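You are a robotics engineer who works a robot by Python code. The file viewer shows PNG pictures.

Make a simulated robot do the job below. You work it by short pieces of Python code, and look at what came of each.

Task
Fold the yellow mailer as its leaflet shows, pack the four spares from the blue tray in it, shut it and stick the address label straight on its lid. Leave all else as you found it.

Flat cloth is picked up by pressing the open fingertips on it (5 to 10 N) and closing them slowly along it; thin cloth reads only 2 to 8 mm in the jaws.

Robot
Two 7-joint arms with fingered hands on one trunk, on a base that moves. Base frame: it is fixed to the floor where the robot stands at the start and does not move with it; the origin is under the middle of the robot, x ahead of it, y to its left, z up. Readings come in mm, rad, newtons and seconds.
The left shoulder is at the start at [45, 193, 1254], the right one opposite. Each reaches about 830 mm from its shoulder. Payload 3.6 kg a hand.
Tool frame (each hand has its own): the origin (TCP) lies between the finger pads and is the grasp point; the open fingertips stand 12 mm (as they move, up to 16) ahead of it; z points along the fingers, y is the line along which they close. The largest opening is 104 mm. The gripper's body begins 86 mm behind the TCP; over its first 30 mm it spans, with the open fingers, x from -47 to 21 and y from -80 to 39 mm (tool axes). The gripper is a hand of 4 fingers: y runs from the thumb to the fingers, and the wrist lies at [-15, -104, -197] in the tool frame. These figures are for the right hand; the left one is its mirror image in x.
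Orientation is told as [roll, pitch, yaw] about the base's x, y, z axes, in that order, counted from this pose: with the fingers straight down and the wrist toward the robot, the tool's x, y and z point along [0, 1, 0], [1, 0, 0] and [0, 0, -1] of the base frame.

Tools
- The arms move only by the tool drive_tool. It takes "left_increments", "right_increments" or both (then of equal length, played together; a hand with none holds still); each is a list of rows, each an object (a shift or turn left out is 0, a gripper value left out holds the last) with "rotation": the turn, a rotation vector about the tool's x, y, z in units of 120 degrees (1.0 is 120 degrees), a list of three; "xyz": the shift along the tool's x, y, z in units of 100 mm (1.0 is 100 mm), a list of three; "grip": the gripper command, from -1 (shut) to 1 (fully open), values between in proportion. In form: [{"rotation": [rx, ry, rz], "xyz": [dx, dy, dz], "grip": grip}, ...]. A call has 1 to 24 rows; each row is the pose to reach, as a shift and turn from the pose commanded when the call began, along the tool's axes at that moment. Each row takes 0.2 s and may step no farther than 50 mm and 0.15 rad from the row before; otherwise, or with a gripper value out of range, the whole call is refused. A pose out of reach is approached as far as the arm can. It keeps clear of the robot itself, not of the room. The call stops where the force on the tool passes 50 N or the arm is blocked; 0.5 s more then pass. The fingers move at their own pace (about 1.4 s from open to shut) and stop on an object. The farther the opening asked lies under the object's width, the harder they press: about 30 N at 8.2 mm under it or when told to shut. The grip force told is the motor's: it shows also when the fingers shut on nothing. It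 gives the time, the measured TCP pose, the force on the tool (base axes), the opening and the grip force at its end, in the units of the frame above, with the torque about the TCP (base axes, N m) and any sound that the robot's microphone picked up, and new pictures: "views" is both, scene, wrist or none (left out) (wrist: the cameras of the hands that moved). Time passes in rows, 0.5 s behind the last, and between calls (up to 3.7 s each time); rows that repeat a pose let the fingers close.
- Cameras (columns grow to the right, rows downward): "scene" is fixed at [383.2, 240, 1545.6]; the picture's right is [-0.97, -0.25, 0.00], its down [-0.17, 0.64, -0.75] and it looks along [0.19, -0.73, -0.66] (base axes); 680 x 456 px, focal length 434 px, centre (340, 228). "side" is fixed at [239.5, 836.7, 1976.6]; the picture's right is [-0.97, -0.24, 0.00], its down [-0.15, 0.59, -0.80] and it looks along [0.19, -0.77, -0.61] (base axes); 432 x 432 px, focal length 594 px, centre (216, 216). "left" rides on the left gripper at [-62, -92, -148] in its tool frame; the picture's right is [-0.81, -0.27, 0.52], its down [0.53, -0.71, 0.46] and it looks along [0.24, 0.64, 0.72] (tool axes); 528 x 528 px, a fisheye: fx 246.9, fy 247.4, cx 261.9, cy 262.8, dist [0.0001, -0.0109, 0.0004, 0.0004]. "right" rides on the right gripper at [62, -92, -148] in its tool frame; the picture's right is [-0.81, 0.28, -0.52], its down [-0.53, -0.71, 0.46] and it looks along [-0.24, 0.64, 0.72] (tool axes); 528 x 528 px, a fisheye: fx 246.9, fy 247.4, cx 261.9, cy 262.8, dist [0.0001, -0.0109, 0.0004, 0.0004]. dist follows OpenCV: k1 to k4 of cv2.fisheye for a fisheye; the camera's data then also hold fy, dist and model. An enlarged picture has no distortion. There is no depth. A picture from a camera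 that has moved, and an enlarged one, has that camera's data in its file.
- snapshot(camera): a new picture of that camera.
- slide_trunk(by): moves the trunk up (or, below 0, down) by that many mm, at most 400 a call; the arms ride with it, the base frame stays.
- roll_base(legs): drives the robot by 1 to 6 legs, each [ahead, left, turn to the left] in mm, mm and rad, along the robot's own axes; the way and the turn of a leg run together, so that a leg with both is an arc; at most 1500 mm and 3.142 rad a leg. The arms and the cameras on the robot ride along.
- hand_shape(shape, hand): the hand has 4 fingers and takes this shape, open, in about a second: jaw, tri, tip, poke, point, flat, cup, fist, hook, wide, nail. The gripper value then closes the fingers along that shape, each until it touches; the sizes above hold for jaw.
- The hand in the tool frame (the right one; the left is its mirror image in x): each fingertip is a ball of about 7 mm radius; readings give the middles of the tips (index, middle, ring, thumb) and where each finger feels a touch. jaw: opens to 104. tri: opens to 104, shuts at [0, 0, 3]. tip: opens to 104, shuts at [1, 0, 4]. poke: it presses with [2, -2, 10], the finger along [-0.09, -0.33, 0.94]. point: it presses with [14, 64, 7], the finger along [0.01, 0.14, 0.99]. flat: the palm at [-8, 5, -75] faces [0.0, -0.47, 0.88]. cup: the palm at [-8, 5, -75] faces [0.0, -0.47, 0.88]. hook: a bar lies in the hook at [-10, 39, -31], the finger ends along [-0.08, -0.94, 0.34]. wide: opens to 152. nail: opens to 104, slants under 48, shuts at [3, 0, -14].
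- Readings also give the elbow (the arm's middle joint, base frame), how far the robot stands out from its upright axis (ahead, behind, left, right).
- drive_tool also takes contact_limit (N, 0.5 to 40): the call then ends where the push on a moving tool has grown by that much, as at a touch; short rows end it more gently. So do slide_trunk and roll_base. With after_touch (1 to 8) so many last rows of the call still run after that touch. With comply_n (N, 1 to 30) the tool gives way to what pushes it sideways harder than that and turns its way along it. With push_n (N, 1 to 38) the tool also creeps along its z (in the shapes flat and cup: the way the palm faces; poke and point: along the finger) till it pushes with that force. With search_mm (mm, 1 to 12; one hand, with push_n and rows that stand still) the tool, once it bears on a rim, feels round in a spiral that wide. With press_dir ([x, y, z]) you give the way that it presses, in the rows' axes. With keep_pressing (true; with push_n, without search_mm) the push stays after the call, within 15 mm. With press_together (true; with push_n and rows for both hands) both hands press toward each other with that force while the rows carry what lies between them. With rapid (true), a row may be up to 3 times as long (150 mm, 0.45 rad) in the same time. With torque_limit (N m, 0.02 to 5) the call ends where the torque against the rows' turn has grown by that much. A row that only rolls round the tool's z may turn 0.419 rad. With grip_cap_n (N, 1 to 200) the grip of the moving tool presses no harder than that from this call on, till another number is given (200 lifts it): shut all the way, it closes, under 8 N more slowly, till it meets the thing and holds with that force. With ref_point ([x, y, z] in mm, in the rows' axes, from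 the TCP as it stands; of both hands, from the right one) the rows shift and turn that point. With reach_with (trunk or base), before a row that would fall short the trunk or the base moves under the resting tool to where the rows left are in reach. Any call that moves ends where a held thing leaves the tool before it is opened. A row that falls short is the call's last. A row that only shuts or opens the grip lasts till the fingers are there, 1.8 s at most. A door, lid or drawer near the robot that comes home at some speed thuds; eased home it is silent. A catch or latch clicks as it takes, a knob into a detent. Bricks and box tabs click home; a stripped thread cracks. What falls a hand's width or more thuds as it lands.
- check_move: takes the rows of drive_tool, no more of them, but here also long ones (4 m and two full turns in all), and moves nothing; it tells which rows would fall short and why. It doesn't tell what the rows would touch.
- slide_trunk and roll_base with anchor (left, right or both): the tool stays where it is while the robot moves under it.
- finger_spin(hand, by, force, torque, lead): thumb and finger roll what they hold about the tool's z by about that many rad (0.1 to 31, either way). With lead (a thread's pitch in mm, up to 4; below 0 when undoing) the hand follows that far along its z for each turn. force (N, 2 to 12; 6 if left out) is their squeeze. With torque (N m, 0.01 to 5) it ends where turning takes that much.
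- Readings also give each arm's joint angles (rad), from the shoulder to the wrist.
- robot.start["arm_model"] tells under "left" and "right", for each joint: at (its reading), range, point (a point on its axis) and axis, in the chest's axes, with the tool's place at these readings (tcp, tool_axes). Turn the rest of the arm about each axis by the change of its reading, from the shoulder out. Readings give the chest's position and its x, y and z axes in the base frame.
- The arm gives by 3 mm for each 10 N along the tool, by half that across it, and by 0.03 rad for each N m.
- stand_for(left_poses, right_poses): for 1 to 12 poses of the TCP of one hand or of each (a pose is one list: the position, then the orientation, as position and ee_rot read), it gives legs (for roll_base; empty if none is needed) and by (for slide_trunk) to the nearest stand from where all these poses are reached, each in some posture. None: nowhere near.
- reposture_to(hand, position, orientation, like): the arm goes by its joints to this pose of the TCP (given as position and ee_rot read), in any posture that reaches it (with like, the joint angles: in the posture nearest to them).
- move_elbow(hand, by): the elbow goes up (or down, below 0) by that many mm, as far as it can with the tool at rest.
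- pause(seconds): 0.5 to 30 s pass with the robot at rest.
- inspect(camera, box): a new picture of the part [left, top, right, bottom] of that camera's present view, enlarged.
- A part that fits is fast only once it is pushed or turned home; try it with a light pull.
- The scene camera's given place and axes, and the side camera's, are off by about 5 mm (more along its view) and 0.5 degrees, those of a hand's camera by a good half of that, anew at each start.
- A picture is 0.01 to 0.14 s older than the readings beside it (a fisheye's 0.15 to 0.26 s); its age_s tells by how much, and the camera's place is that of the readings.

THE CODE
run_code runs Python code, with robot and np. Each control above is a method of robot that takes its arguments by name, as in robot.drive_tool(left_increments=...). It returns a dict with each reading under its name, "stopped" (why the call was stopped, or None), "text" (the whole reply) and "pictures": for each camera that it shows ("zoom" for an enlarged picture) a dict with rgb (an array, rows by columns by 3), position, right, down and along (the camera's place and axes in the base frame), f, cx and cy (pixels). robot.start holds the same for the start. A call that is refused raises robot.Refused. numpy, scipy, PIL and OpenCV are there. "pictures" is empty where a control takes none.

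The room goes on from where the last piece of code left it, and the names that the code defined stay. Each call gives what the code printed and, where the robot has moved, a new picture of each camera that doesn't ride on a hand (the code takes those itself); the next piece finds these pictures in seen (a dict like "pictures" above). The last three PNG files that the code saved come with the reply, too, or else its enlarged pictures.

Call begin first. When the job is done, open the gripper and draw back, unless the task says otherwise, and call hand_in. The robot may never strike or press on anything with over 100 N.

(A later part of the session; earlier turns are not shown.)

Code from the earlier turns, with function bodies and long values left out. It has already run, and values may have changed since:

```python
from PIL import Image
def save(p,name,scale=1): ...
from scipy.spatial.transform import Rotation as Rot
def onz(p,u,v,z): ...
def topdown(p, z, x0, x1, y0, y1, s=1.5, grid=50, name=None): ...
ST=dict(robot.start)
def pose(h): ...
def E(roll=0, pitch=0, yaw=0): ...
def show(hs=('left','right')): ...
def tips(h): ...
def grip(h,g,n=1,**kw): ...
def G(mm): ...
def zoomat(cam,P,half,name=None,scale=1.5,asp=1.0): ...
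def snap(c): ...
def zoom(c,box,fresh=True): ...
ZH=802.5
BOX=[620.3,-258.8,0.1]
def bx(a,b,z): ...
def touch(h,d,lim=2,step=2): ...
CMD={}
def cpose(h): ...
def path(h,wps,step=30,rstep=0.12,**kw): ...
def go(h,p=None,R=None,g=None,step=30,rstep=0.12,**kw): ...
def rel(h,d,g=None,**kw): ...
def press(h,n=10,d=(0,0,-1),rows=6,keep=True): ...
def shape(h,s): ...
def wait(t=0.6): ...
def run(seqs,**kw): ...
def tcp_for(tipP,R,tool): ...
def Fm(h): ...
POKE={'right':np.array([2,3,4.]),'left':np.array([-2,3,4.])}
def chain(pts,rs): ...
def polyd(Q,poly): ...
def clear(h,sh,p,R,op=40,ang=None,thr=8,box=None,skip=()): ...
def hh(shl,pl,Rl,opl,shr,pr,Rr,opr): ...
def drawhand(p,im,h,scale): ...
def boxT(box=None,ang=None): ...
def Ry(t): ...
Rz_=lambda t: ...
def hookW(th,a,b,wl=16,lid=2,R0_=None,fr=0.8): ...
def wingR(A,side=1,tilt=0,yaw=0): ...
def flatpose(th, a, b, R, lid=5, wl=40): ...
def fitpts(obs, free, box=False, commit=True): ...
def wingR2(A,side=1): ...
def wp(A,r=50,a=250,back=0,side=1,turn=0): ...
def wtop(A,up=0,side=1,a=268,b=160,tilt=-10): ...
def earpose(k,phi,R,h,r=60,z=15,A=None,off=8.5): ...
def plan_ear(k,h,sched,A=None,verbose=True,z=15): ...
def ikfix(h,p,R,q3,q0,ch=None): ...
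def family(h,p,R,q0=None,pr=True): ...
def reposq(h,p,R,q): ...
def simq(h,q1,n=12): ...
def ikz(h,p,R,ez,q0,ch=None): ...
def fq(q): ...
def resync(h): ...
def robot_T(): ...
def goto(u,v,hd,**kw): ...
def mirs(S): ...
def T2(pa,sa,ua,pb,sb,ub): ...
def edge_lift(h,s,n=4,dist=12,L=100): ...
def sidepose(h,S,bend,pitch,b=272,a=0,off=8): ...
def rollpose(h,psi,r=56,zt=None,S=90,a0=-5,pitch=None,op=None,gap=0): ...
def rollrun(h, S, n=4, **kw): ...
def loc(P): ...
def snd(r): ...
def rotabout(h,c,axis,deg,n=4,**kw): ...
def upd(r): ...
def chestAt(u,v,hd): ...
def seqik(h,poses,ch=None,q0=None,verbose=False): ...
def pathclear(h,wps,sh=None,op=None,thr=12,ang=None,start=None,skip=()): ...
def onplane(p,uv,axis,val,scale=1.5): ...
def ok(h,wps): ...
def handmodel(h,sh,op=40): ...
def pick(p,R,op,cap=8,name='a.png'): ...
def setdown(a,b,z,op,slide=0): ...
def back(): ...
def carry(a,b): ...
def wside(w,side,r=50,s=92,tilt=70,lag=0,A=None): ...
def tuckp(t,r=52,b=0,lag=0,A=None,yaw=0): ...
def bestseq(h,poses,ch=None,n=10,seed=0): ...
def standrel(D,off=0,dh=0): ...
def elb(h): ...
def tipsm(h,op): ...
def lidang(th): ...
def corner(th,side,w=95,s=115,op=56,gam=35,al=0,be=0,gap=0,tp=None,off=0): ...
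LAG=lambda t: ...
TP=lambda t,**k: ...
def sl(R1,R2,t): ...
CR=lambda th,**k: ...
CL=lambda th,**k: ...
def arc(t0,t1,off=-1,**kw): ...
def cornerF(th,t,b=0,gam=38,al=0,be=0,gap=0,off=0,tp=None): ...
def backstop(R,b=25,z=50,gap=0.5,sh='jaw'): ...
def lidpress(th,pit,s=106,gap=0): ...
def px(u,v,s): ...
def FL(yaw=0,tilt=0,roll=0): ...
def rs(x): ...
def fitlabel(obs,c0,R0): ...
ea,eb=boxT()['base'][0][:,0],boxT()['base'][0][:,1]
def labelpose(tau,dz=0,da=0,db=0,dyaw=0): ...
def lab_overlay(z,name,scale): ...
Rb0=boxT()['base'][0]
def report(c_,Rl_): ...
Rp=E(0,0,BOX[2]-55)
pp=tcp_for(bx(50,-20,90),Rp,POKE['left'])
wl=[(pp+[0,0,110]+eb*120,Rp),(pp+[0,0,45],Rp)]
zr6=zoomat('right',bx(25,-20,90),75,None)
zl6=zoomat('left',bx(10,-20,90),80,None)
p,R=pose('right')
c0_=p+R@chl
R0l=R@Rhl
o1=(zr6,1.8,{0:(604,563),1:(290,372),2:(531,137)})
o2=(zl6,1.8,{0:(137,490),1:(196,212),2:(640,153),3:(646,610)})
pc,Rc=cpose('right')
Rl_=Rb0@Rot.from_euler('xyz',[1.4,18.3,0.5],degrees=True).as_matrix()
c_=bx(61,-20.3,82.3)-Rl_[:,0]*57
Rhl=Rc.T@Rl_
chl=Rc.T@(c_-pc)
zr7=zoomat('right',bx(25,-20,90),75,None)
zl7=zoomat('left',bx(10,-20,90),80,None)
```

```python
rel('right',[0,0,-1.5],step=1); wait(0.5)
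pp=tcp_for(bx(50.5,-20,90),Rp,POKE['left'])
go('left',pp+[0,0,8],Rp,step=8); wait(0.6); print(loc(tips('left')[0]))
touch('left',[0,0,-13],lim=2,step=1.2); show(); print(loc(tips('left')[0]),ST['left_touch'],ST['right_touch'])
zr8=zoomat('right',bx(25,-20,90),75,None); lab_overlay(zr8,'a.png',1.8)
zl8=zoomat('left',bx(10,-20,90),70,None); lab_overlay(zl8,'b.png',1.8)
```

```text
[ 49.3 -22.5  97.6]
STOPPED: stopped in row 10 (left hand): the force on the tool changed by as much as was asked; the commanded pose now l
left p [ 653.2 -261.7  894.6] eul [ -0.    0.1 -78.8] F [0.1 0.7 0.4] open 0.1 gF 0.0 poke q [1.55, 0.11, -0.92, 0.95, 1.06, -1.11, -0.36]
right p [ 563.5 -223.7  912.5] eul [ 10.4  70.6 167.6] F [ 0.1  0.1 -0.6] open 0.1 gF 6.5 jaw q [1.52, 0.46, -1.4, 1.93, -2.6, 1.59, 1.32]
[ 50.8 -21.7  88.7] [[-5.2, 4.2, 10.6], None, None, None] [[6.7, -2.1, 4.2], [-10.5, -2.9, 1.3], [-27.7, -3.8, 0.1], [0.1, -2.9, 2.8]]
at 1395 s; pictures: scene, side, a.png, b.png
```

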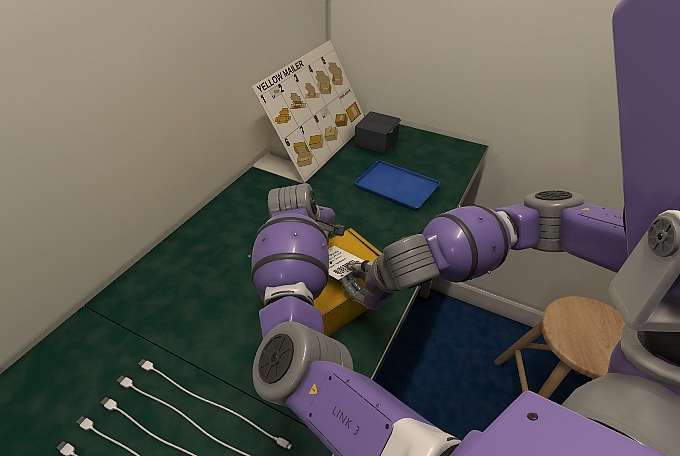

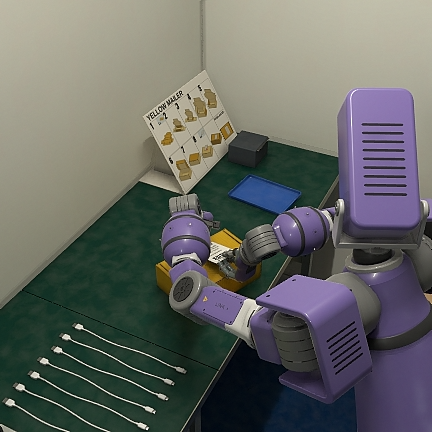

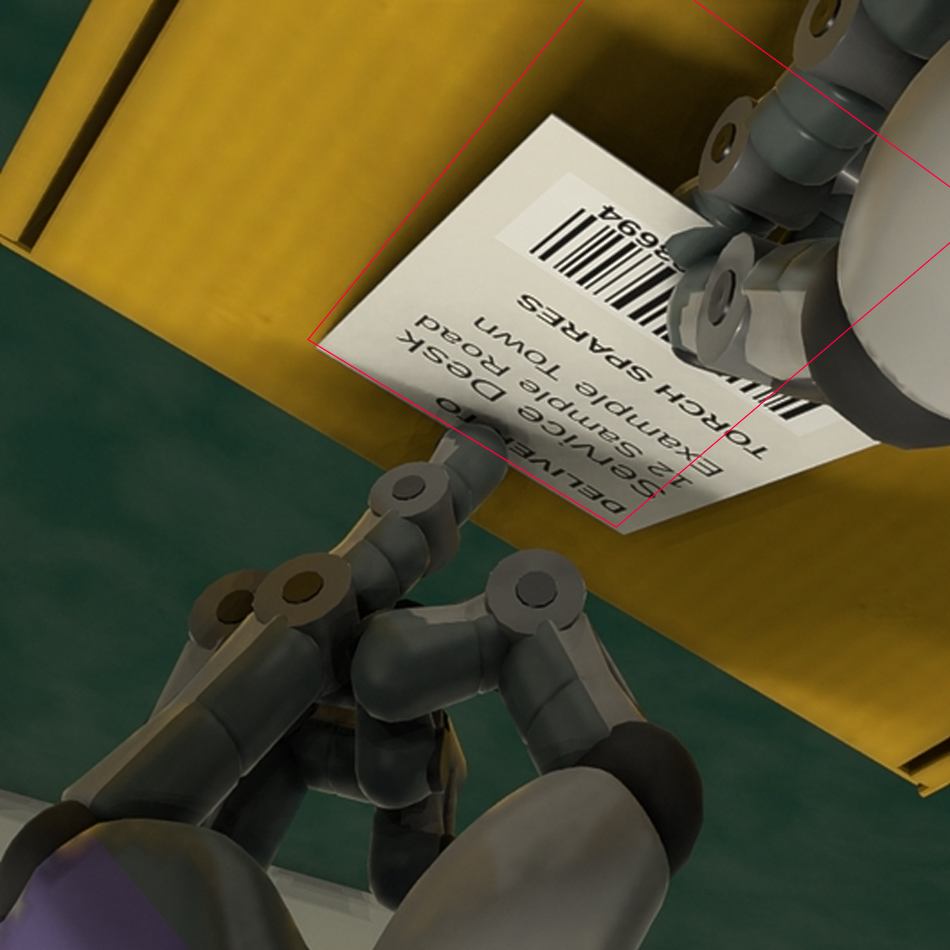

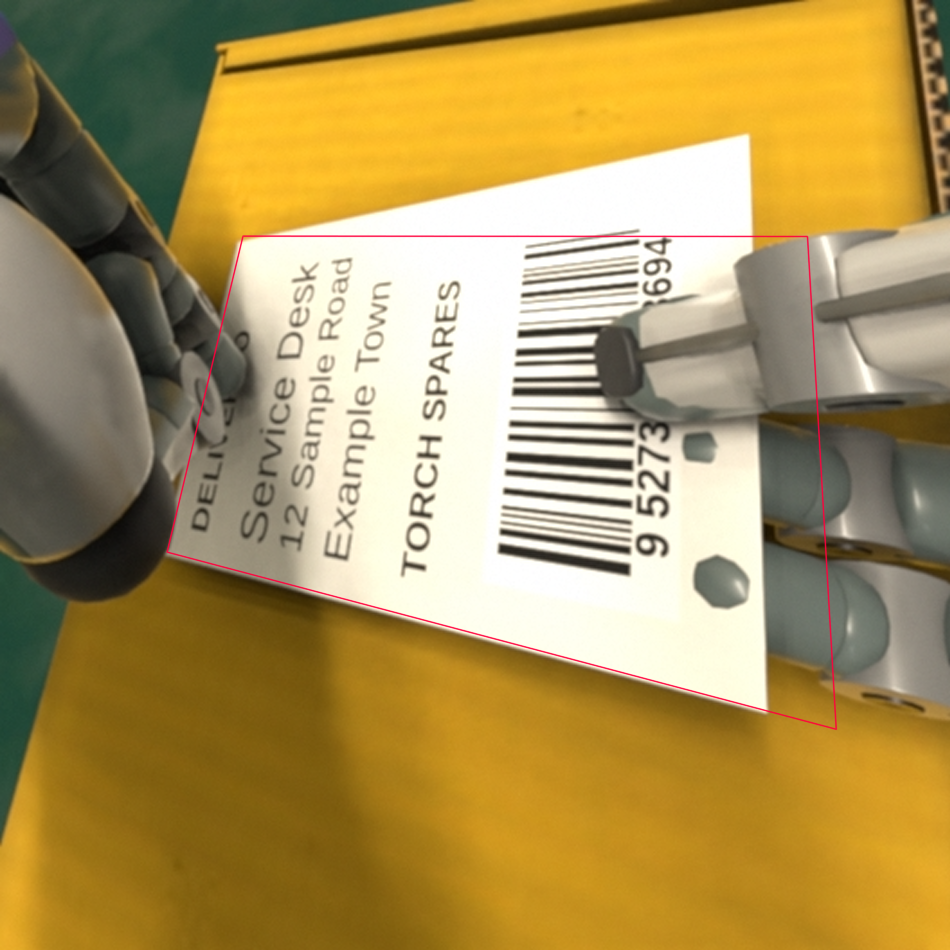

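```python
press('left',3,rows=8); print(Fm('left'),loc(tips('left')[0]))
grip('right',G(8),n=2); wait(0.5); show(); print(ST['right_touch'],ST['left_touch'])
zoomat('left',bx(10,-20,90),70,'a.png',scale=1.4)
rel('right',-ea*14,step=2); wait(0.5); print(ST['right_touch'],Fm('left'))
zoomat('left',bx(10,-20,90),70,'b.png',scale=1.4)
rel('right',-ea*22+[0,0,-3],step=2); wait(0.8); print(ST['right_touch'],Fm('left'),loc(tips('left')[0]))
z9=zoomat('left',bx(0,-20,80),80,None); lab_overlay(z9,'c.png',1.8)
```

```text
[0.8 1.4 4.6] [ 50.8 -21.7  88.7]
left p [ 653.4 -260.1  894.5] eul [  0.1  -0.1 -78.8] F [0.6 0.6 3.5] open 0.1 gF 0.1 poke q [1.55, 0.11, -0.91, 0.95, 1.05, -1.11, -0.36]
right p [ 564.  -222.9  913.1] eul [ 10.1  70.8 167.3] F [0.2 0.2 3.2] open 7.9 gF 0.1 jaw q [1.52, 0.46, -1.4, 1.93, -2.6, 1.59, 1.32]
[None, [-11.7, 41.1, -18.8], None, None] [[-5.3, 4.3, 11.0], None, None, None]
None [-0.3  0.   2.2]
None [-0.1 -1.4  2.9] [ 49.9 -20.   86.3]
at 1405 s; pictures: scene, side, a.png, b.png, c.png
```

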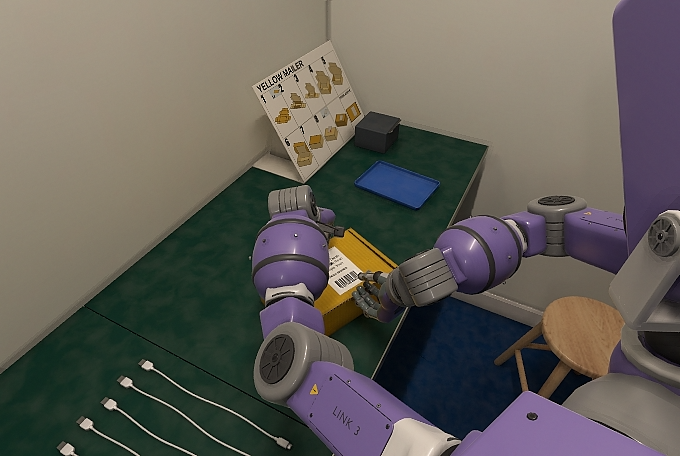

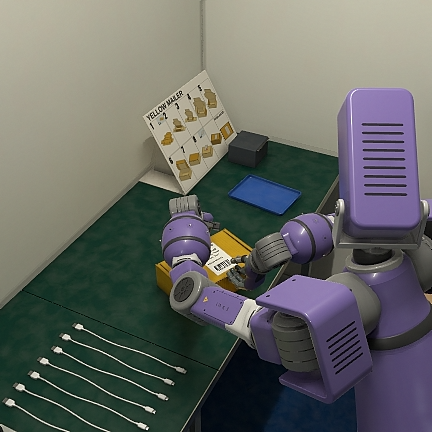

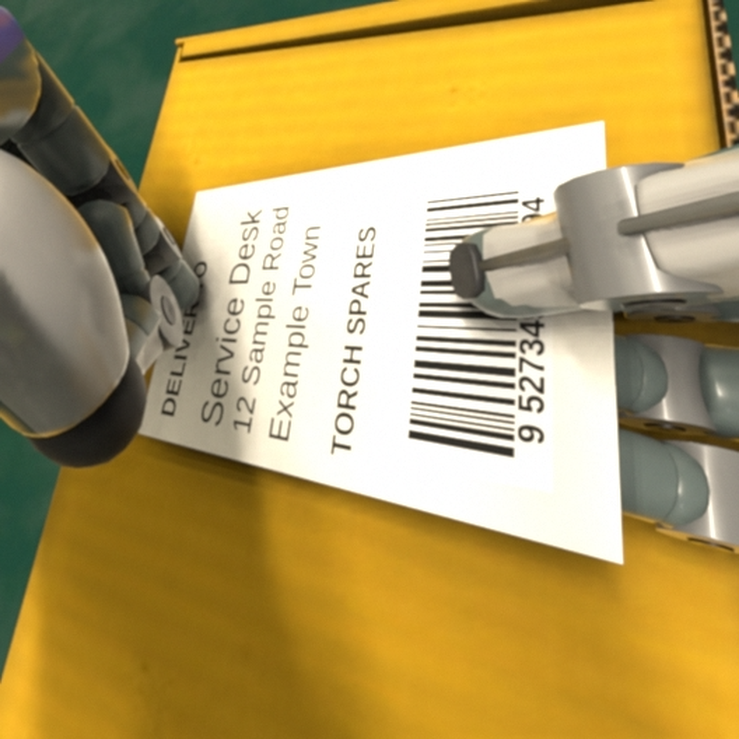

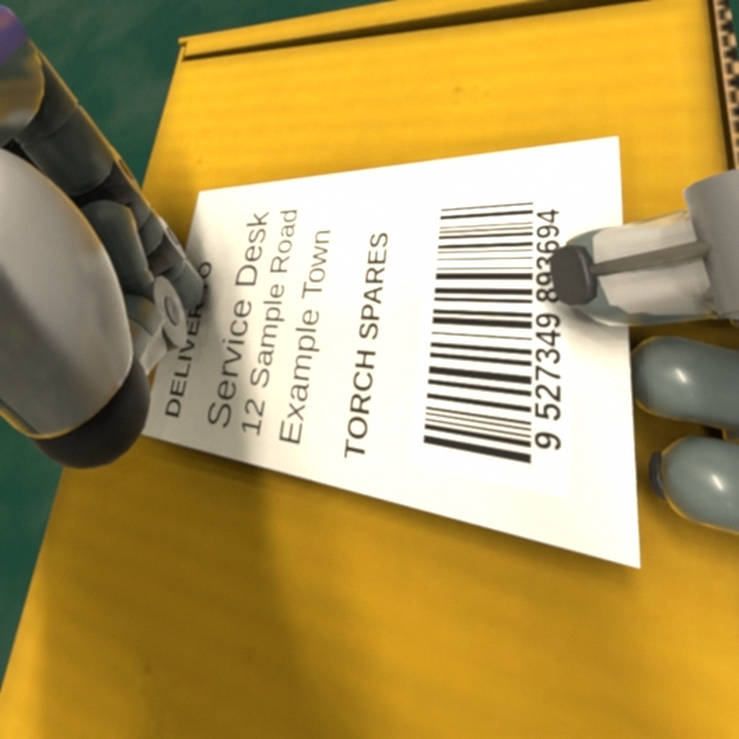

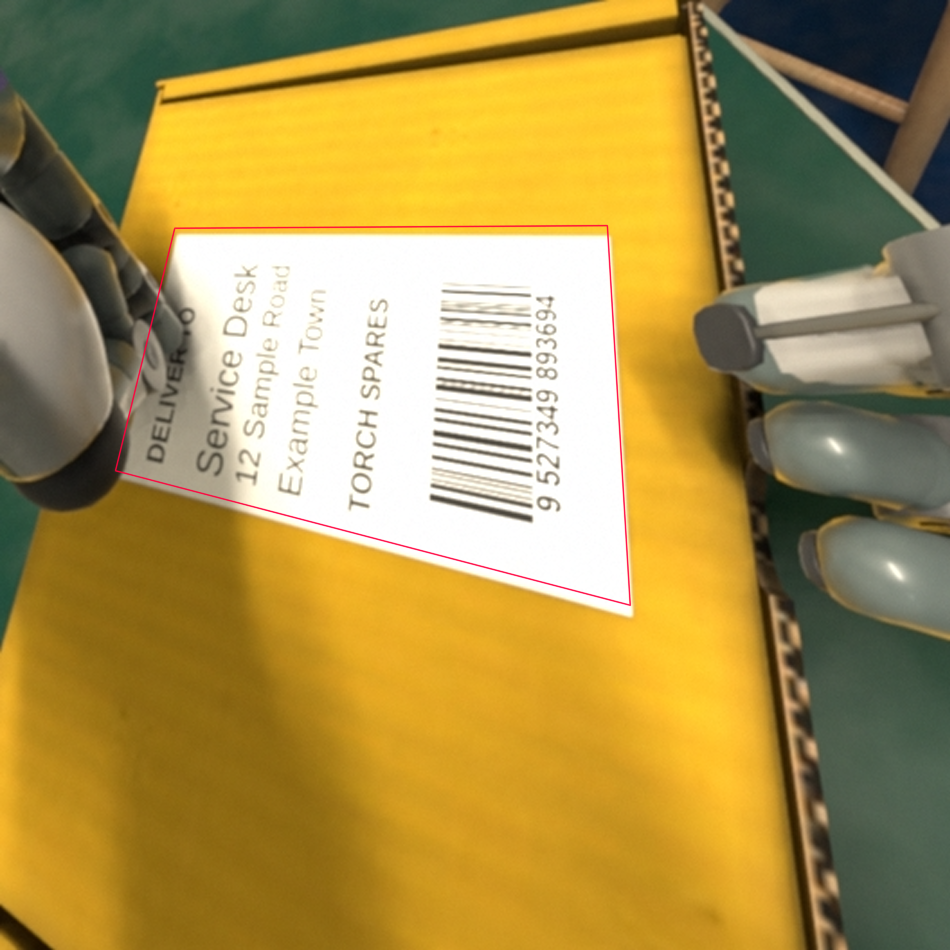

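```python
p,R=cpose('right')
w=[(p-ea*25+[0,0,25],R),(p-ea*10-eb*90+[0,0,90],R),(p-eb*200+ea*30+[0,0,110],R)]
if ok('right',w): path('right',w,step=20)
press('left',7,rows=10,keep=False); print(Fm('left'))
def dab(a,b,n=7):
    resync('left') if CMD.get('left') is None else None
    rel('left',[0,0,9],step=5)
    zt=78.3+a*0.02+7
    go('left',tcp_for(bx(a,b,zt+7),Rp,POKE['left']),Rp,step=15)
    go('left',tcp_for(bx(a,b,zt+2),Rp,POKE['left']),Rp,step=3)
    p_,R_=cpose('left'); r=run({'left':[(p_,R_,None)]*12},push_n=n,press_dir=[float(v) for v in R_.T@np.array([0,0,-1.])])
    print(a,b,np.round(Fm('left'),1),np.round(loc(tips('left')[0]),1))
for a_,b_ in [(0,-18),(-46,-18),(-46,10),(-46,-46)]: dab(a_,b_)
resync('left'); rel('left',[0,0,25],step=6); wait(0.6)
z9=zoomat('left',bx(0,-20,80),85,None); lab_overlay(z9,'c.png',1.6)
```

```text
[-0.3  1.1  6. ]
0 -18 [-1.4  2.4  7.5] [  0.3 -16.1  86.1]
-46 -18 [-0.1  2.5  9. ] [-47.5 -17.2  82.2]
-46 10 [-2.3  1.4  6.8] [-47.4   9.6  82.4]
-46 -46 [0.7 1.7 4.9] [-47.5 -46.2  81.6]
at 1439 s; pictures: scene, side, c.png
```

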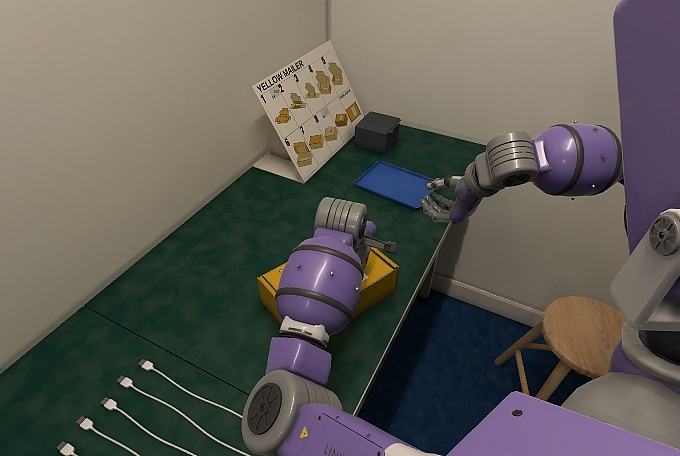

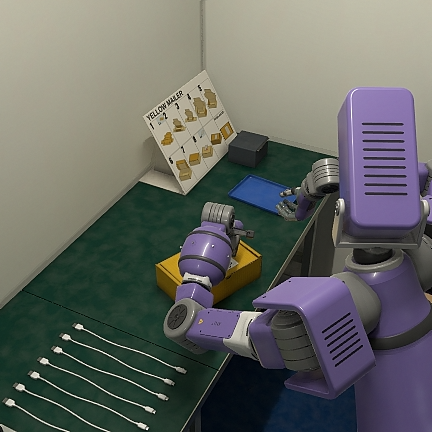

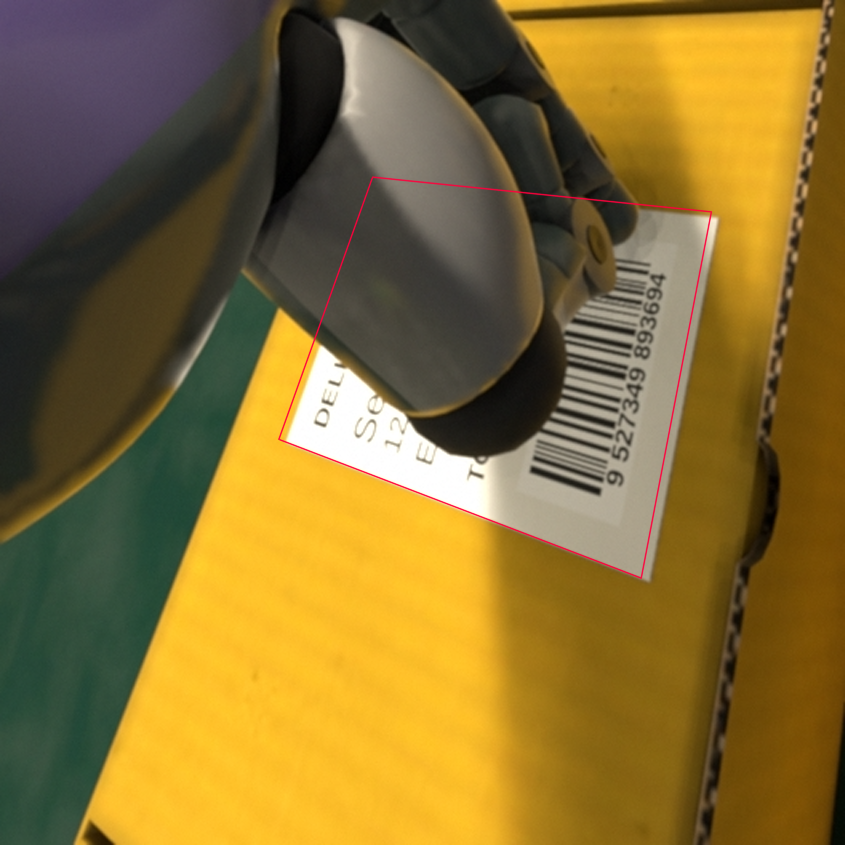

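```python
for a_,b_ in [(-46,-46),(0,-46),(46,-46),(46,10),(0,10),(-23,-18),(23,-18)]: dab(a_,b_,7)
resync('left'); rel('left',[0,0,9],step=5)
def labshot(name):
    z=zoomat('right',bx(0,-20,80),130,name,scale=1.6); return z
go('left',tcp_for(bx(5,-10,92),Rp,POKE['left']),Rp,step=10)
zA=zoomat('left',bx(-10,-20,80),90,'a.png',scale=1.6)
go('left',tcp_for(bx(5,-10,87.5),Rp,POKE['left']),Rp,step=3)
p_,R_=cpose('left'); pd=[float(v) for v in R_.T@np.array([0,0,-1.])]
run({'left':[(p_,R_,None)]*7+[(p_-eb*d,R_,None) for d in (1,2,3,4,5,5,5)]},push_n=2.5,press_dir=pd); print(Fm('left'),loc(tips('left')[0]))
resync('left'); rel('left',[0,0,8],step=4); go('left',tcp_for(bx(5,-10,92),Rp,POKE['left']),Rp,step=10); wait(0.8)
zB=zoomat('left',bx(-10,-20,80),90,'b.png',scale=1.6)
```

```text
-46 -46 [-0.6  1.   7.6] [-46.7 -46.   82.8]
0 -46 [-0.7  3.1  9.6] [ -0.2 -46.3  84.5]
46 -46 [ 0.  -1.8  4.2] [ 45.3 -46.4  85.7]
46 10 [-0.4  1.7  7.2] [45.2  9.2 85.9]
0 10 [-0.9  2.3 10. ] [-1.3 11.6 85.5]
-23 -18 [-0.2  1.8  8. ] [-23.4 -17.5  84. ]
23 -18 [-0.7  0.4  6.8] [ 22.5 -19.7  85.8]
[-0.3  0.8  2.5] [  3.3 -14.   84.3]
at 1491 s; pictures: scene, side, a.png, b.png
```

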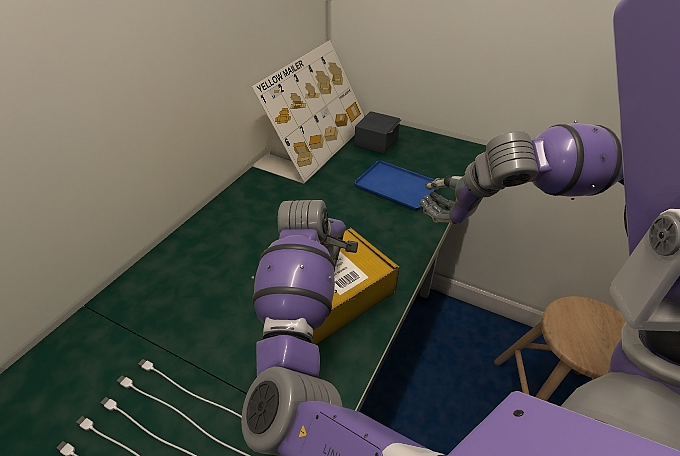

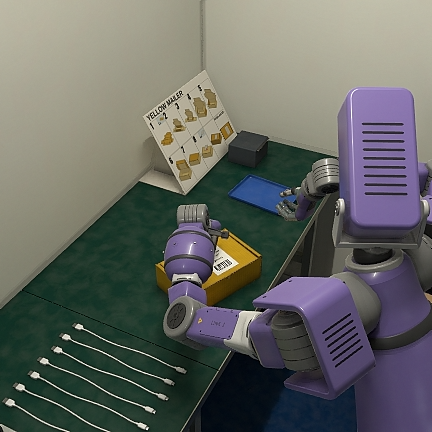

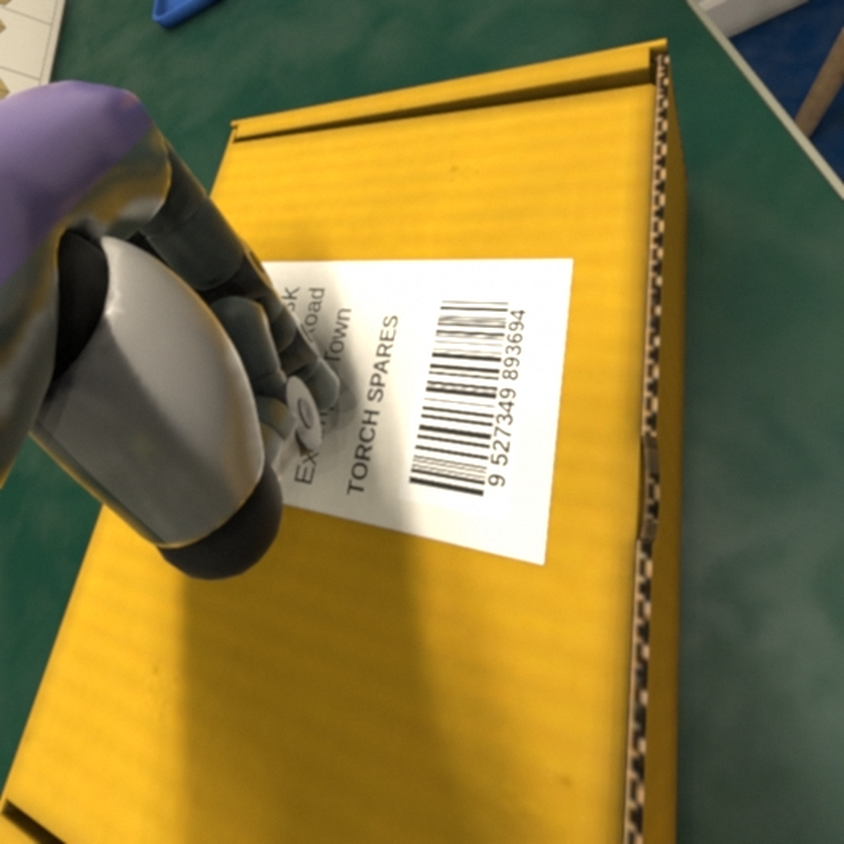

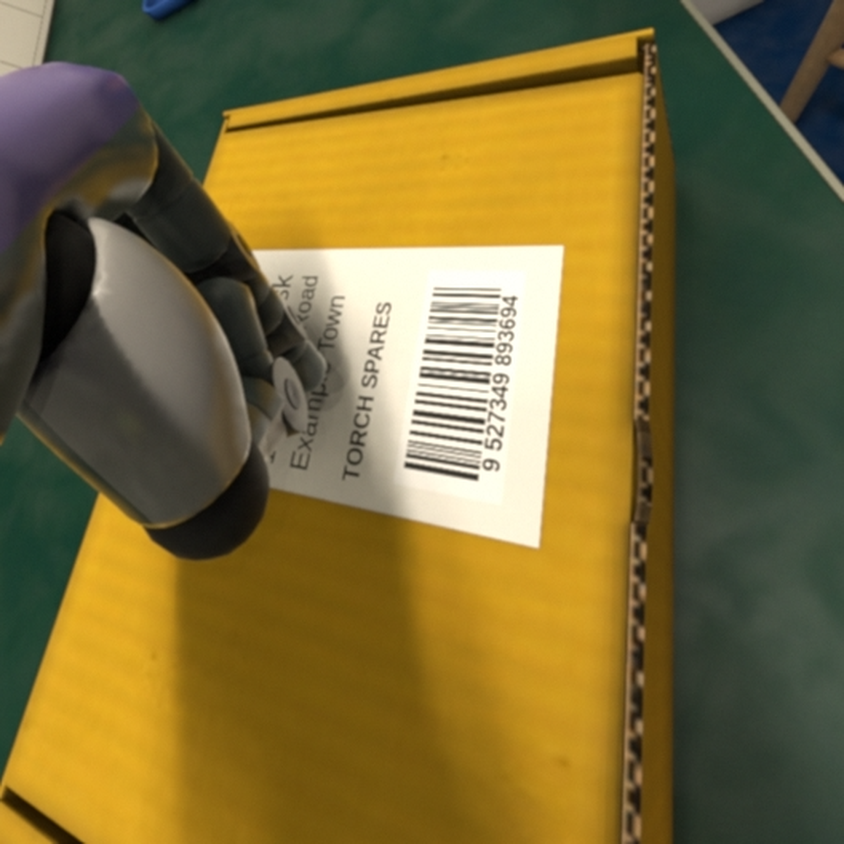

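```python
p,R=cpose('left')
wl=[(p+[0,0,70],R),(bx(-30,200,220),E(0,0,BOX[2]-40)),(bx(-90,330,260),E(0,0,BOX[2]-25))]
if ok('left',wl): path('left',wl,step=25)
shape('left','jaw'); grip('left',1,n=2); grip('right',1,n=2); wait(5); show()
zs=zoom('scene',[240,215,420,365]); save(zs,'a.png',1.5)
topdown(zs,ZH+78,470,760,-400,-50,s=2.8,grid=0,name='b.png')
s0=robot.start['pictures']['scene']['rgb']; s1=snap('scene')['rgb']; Image.fromarray(np.vstack([s0,s1])).resize((1020,1368)).save('c.png')
```

```text
left p [ 663.8  115.1 1059.6] eul [ -0.3  -0.2 -48.8] F [-0.4 -0.1  0.3] open 99.9 gF 0.1 jaw q [1.2, 1.07, -0.28, 1.93, 1.3, -1.53, 0.1]
right p [ 476.1 -403.5 1019. ] eul [ 10.4  70.8 167.7] F [ 0.   0.  -0.3] open 101.1 gF 0.1 jaw q [1.72, 1.11, -1.26, 2.19, -2.19, 1.4, 1.01]
at 1504 s; pictures: scene, side, a.png, b.png, c.png
```

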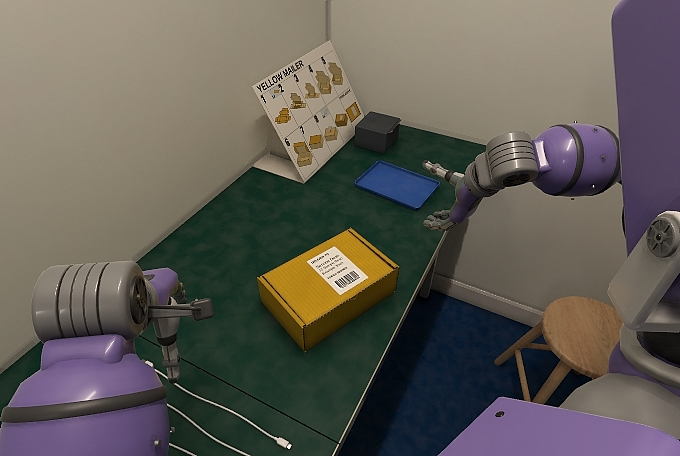

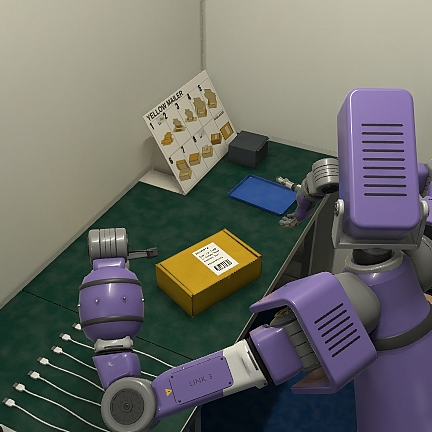

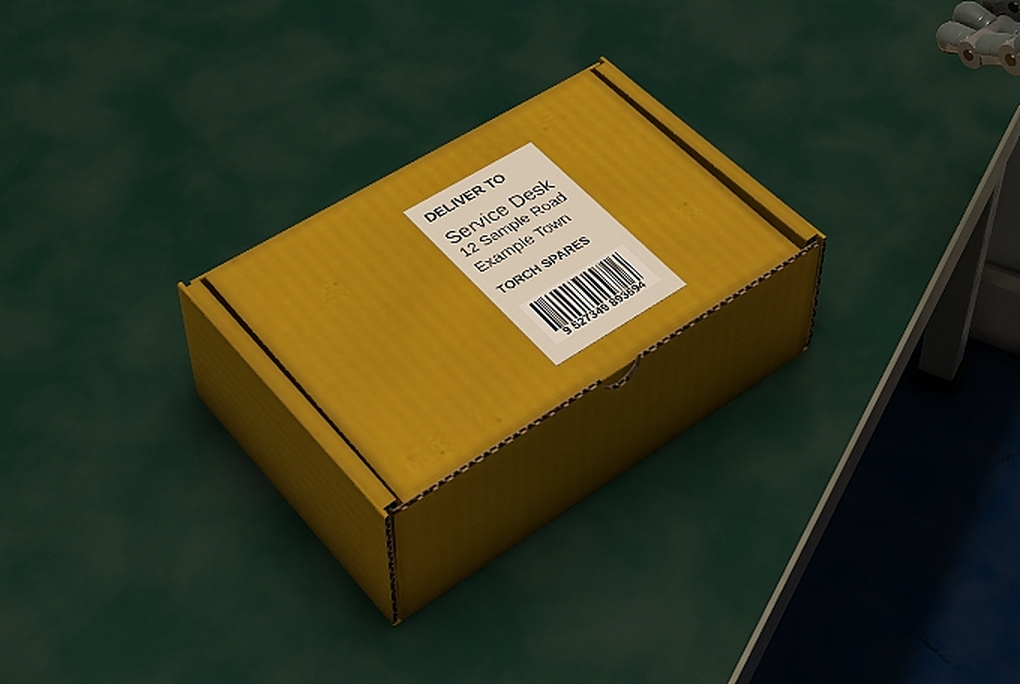

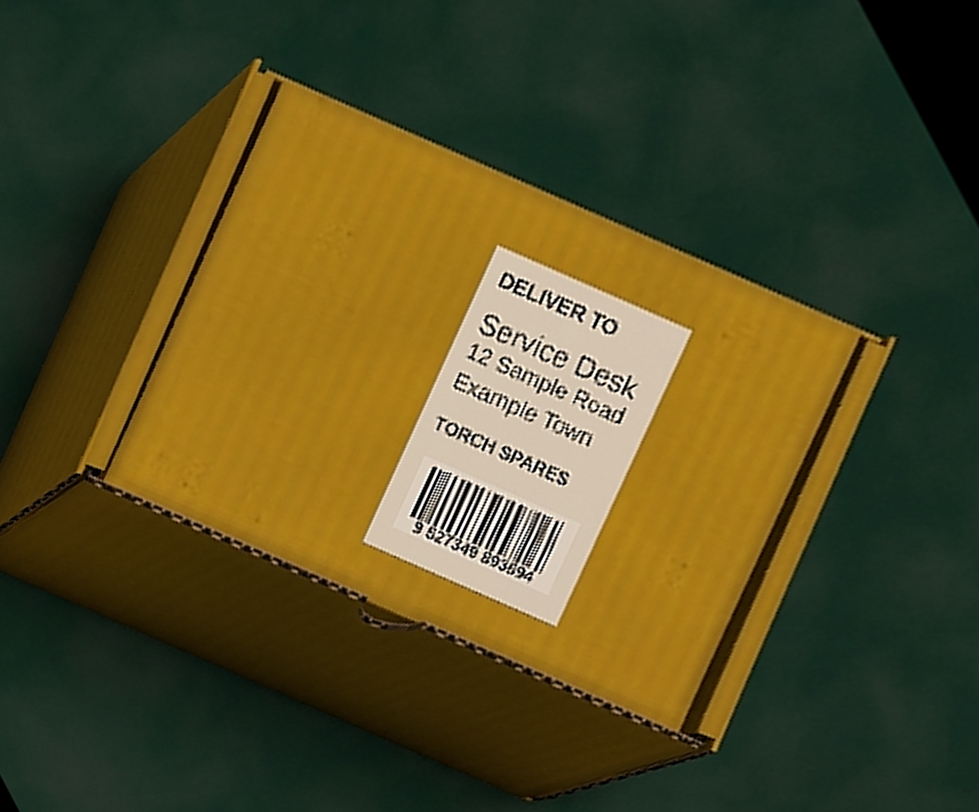

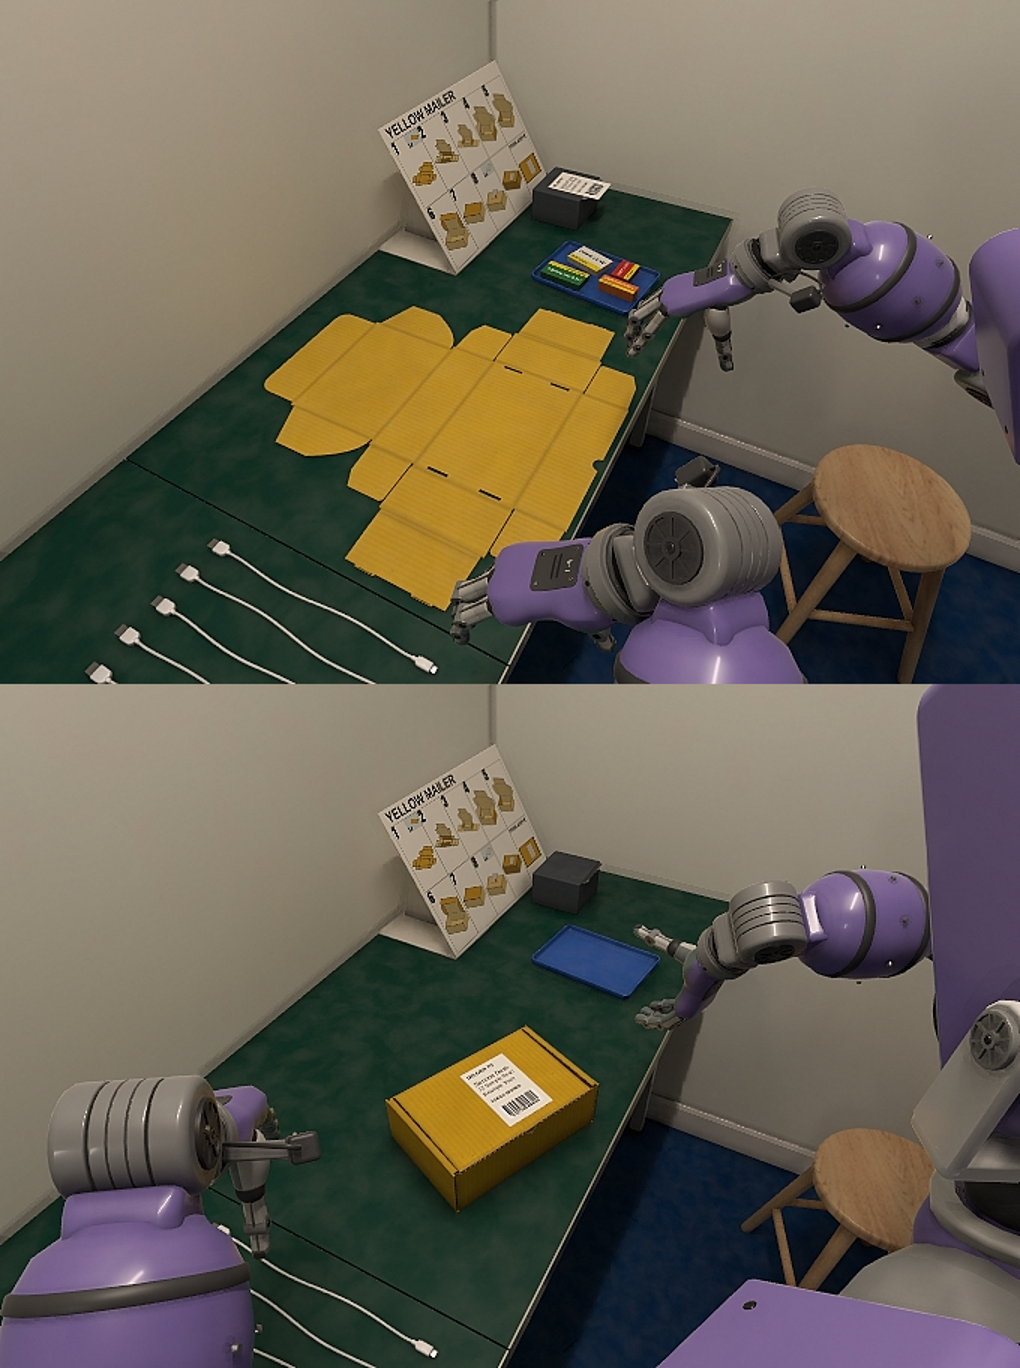

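```python
zs0=zs
shape('left','poke'); grip('left',-1,n=2,grip_cap_n=25)
Rq=E(0,-40,BOX[2]-45); pq=tcp_for(bx(0,-8,86),Rq,POKE['left'])
print(clear('left','poke',pq,Rq,0,thr=20))
wl=[(pq+[0,0,120]+eb*100,Rq),(pq+[0,0,30],Rq),(pq+[0,0,6],Rq)]
print(pathclear('left',wl,op=0,thr=5),hh('poke',pq,Rq,0,'jaw',*pose('right'),104))
if ok('left',wl+[(pq-[0,0,8],Rq)]):
    path('left',wl[:2],step=25); path('left',wl[2:],step=6); touch('left',[0,0,-12],lim=2,step=1.5); resync('left')
    p_,R_=cpose('left'); pd=[float(v) for v in R_.T@np.array([0,0,-1.])]
    run({'left':[(p_,R_,None)]*7},push_n=3,press_dir=pd,keep_pressing=True); print(Fm('left'),ST['left_touch'],loc(tips('left')[0]))
    p_,R_=cpose('left')
    run({'left':[(p_-eb*d,R_,None) for d in (1,2,3,4,5,6,6,6)]},push_n=3,press_dir=pd,keep_pressing=True); wait(0.8); print(Fm('left')@np.array([ea,eb,[0,0,1]]).T,ST['left_touch'],loc(tips('left')[0]))
    resync('left'); rel('left',[0,0,10],step=4); rel('left',np.array([0,0,110])+eb*210,step=25); wait(0.8)
    zs=zoom('scene',[240,215,420,365]); save(zs,'a.png',1.5)
    d_=np.abs(zs['rgb'].astype(int)-zs0['rgb'].astype(int)).sum(-1); Image.fromarray(np.clip(d_*2,0,255).astype(np.uint8)).resize((1020,684)).save('b.png')
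```

```text
{'index-lid': 17, 'itip-lid': 2, 'thumb-lid': 15}
{} 190
STOPPED: stopped in row 8 (left hand): the force on the tool changed by as much as was asked; the commanded pose now li
[0.4 1.6 2.9] [[-2.0, -3.5, 6.8], None, None, None] [ 0.3 -8.1 81.4]
[-0.5 -0.2  2.6] [[-1.4, -1.9, 6.9], None, None, None] [  0.2 -15.7  82.5]
at 1524 s; pictures: scene, side, a.png, b.png
```

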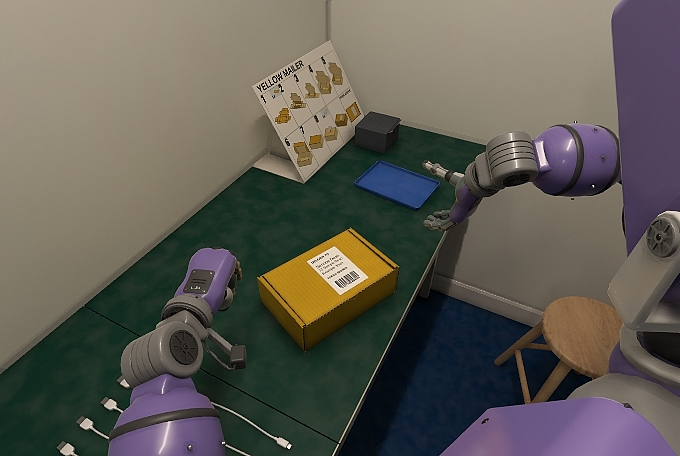

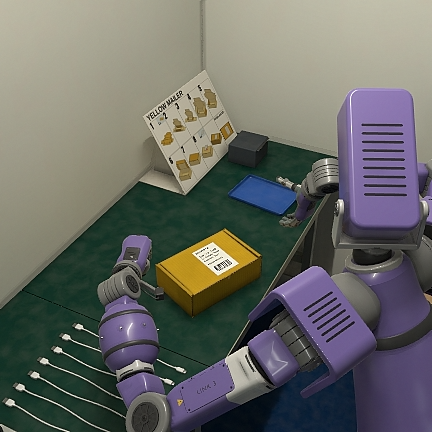

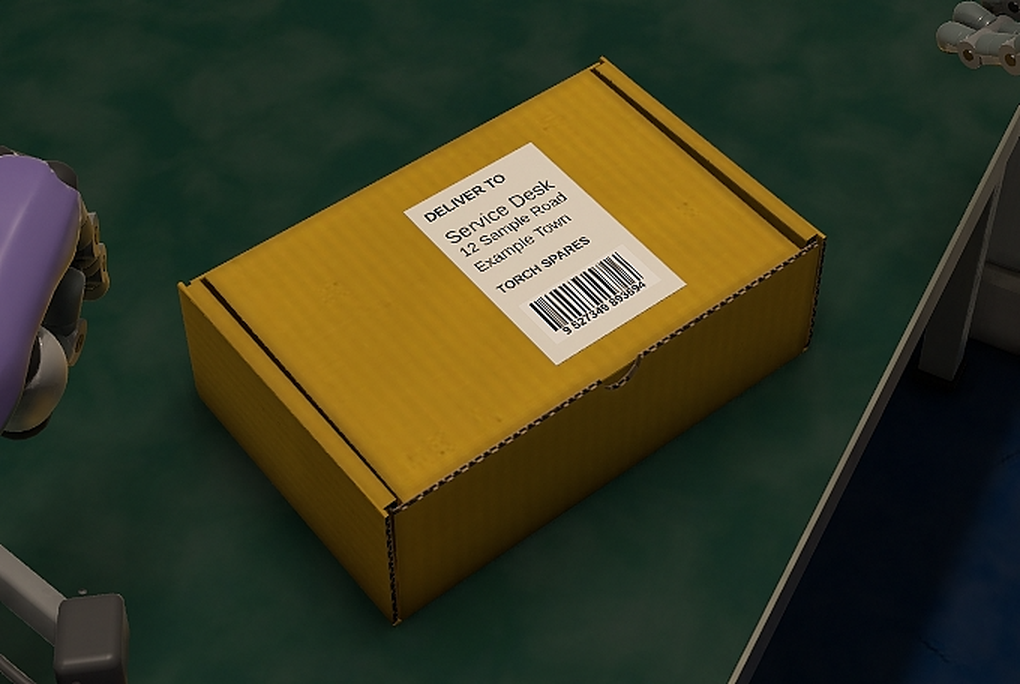

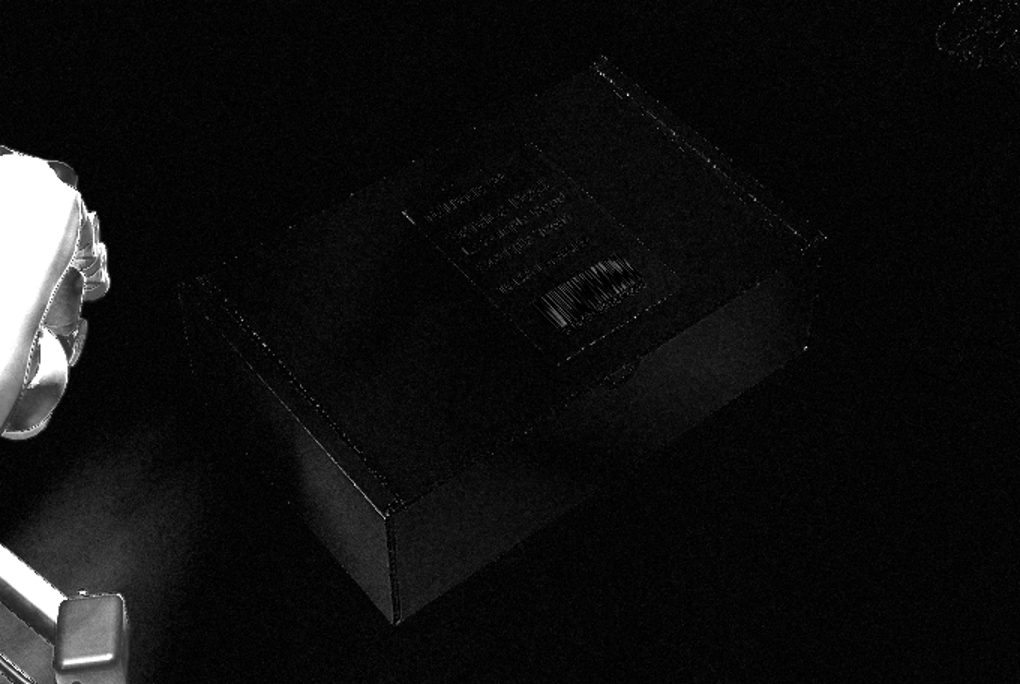

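```python
PT=lambda a,b,h_: tcp_for(bx(a,b,84.5+0.035*a+h_),Rp,POKE['left'])
wl=[(PT(48,10,70),Rp),(PT(48,10,6),Rp)]
if ok('left',wl+[(PT(48,-47,0),Rp),(PT(-48,-47,0),Rp)]):
    path('left',wl,step=20); go('left',PT(48,10,1),Rp,step=2)
    pd=[float(v) for v in Rp.T@np.array([0,0,-1.])]
    p_,R_=cpose('left'); run({'left':[(p_,R_,None)]*6},push_n=5,press_dir=pd,keep_pressing=True)
    cur=(48,10)
    for nx in [(-48,10),(-48,-9),(48,-9),(48,-28),(-48,-28),(-48,-46),(48,-46)]:
        p_,R_=cpose('left'); tgt=PT(*nx,0); d=tgt-p_; d[2]=0.035*(nx[0]-cur[0]); n=max(4,int(np.linalg.norm(d)/4.2))
        r=run({'left':[(p_+d*t,Rp,None) for t in np.linspace(0,1,n+1)[1:]]},push_n=5,press_dir=pd,keep_pressing=True); cur=nx
        print(nx,np.round(Fm('left'),1),np.round(loc(tips('left')[0]),1))
        if r['stopped']: break
    resync('left'); rel('left',[0,0,12],step=4); rel('left',[0,0,60],step=20)
    wl=[(bx(-30,200,220),E(0,0,BOX[2]-40)),(bx(-120,330,260),E(0,0,BOX[2]-20))]
    if ok('left',wl): path('left',wl,step=25)
    wait(1); zs=zoom('scene',[240,215,420,365]); save(zs,'a.png',1.5)
```

```text
(-48, 10) [ 2.1 -0.5  6.3] [-50.8  16.1  84.1]
(-48, -9) [0.  1.6 4.3] [-58.   -1.   82.6]
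(48, -9) [-1.9  0.1  4.1] [39.9 -4.4 86.5]
(48, -28) [0.4 2.7 4.5] [ 41.8 -19.4  86.1]
(-48, -28) [ 2.7 -0.4  5.3] [-52.3 -22.8  82.4]
(-48, -46) [0.  2.1 4.1] [-57.7 -37.9  82.9]
(48, -46) [-2.3  1.1  5.4] [ 41.1 -40.9  84.8]
at 1561 s; pictures: scene, side, a.png
```

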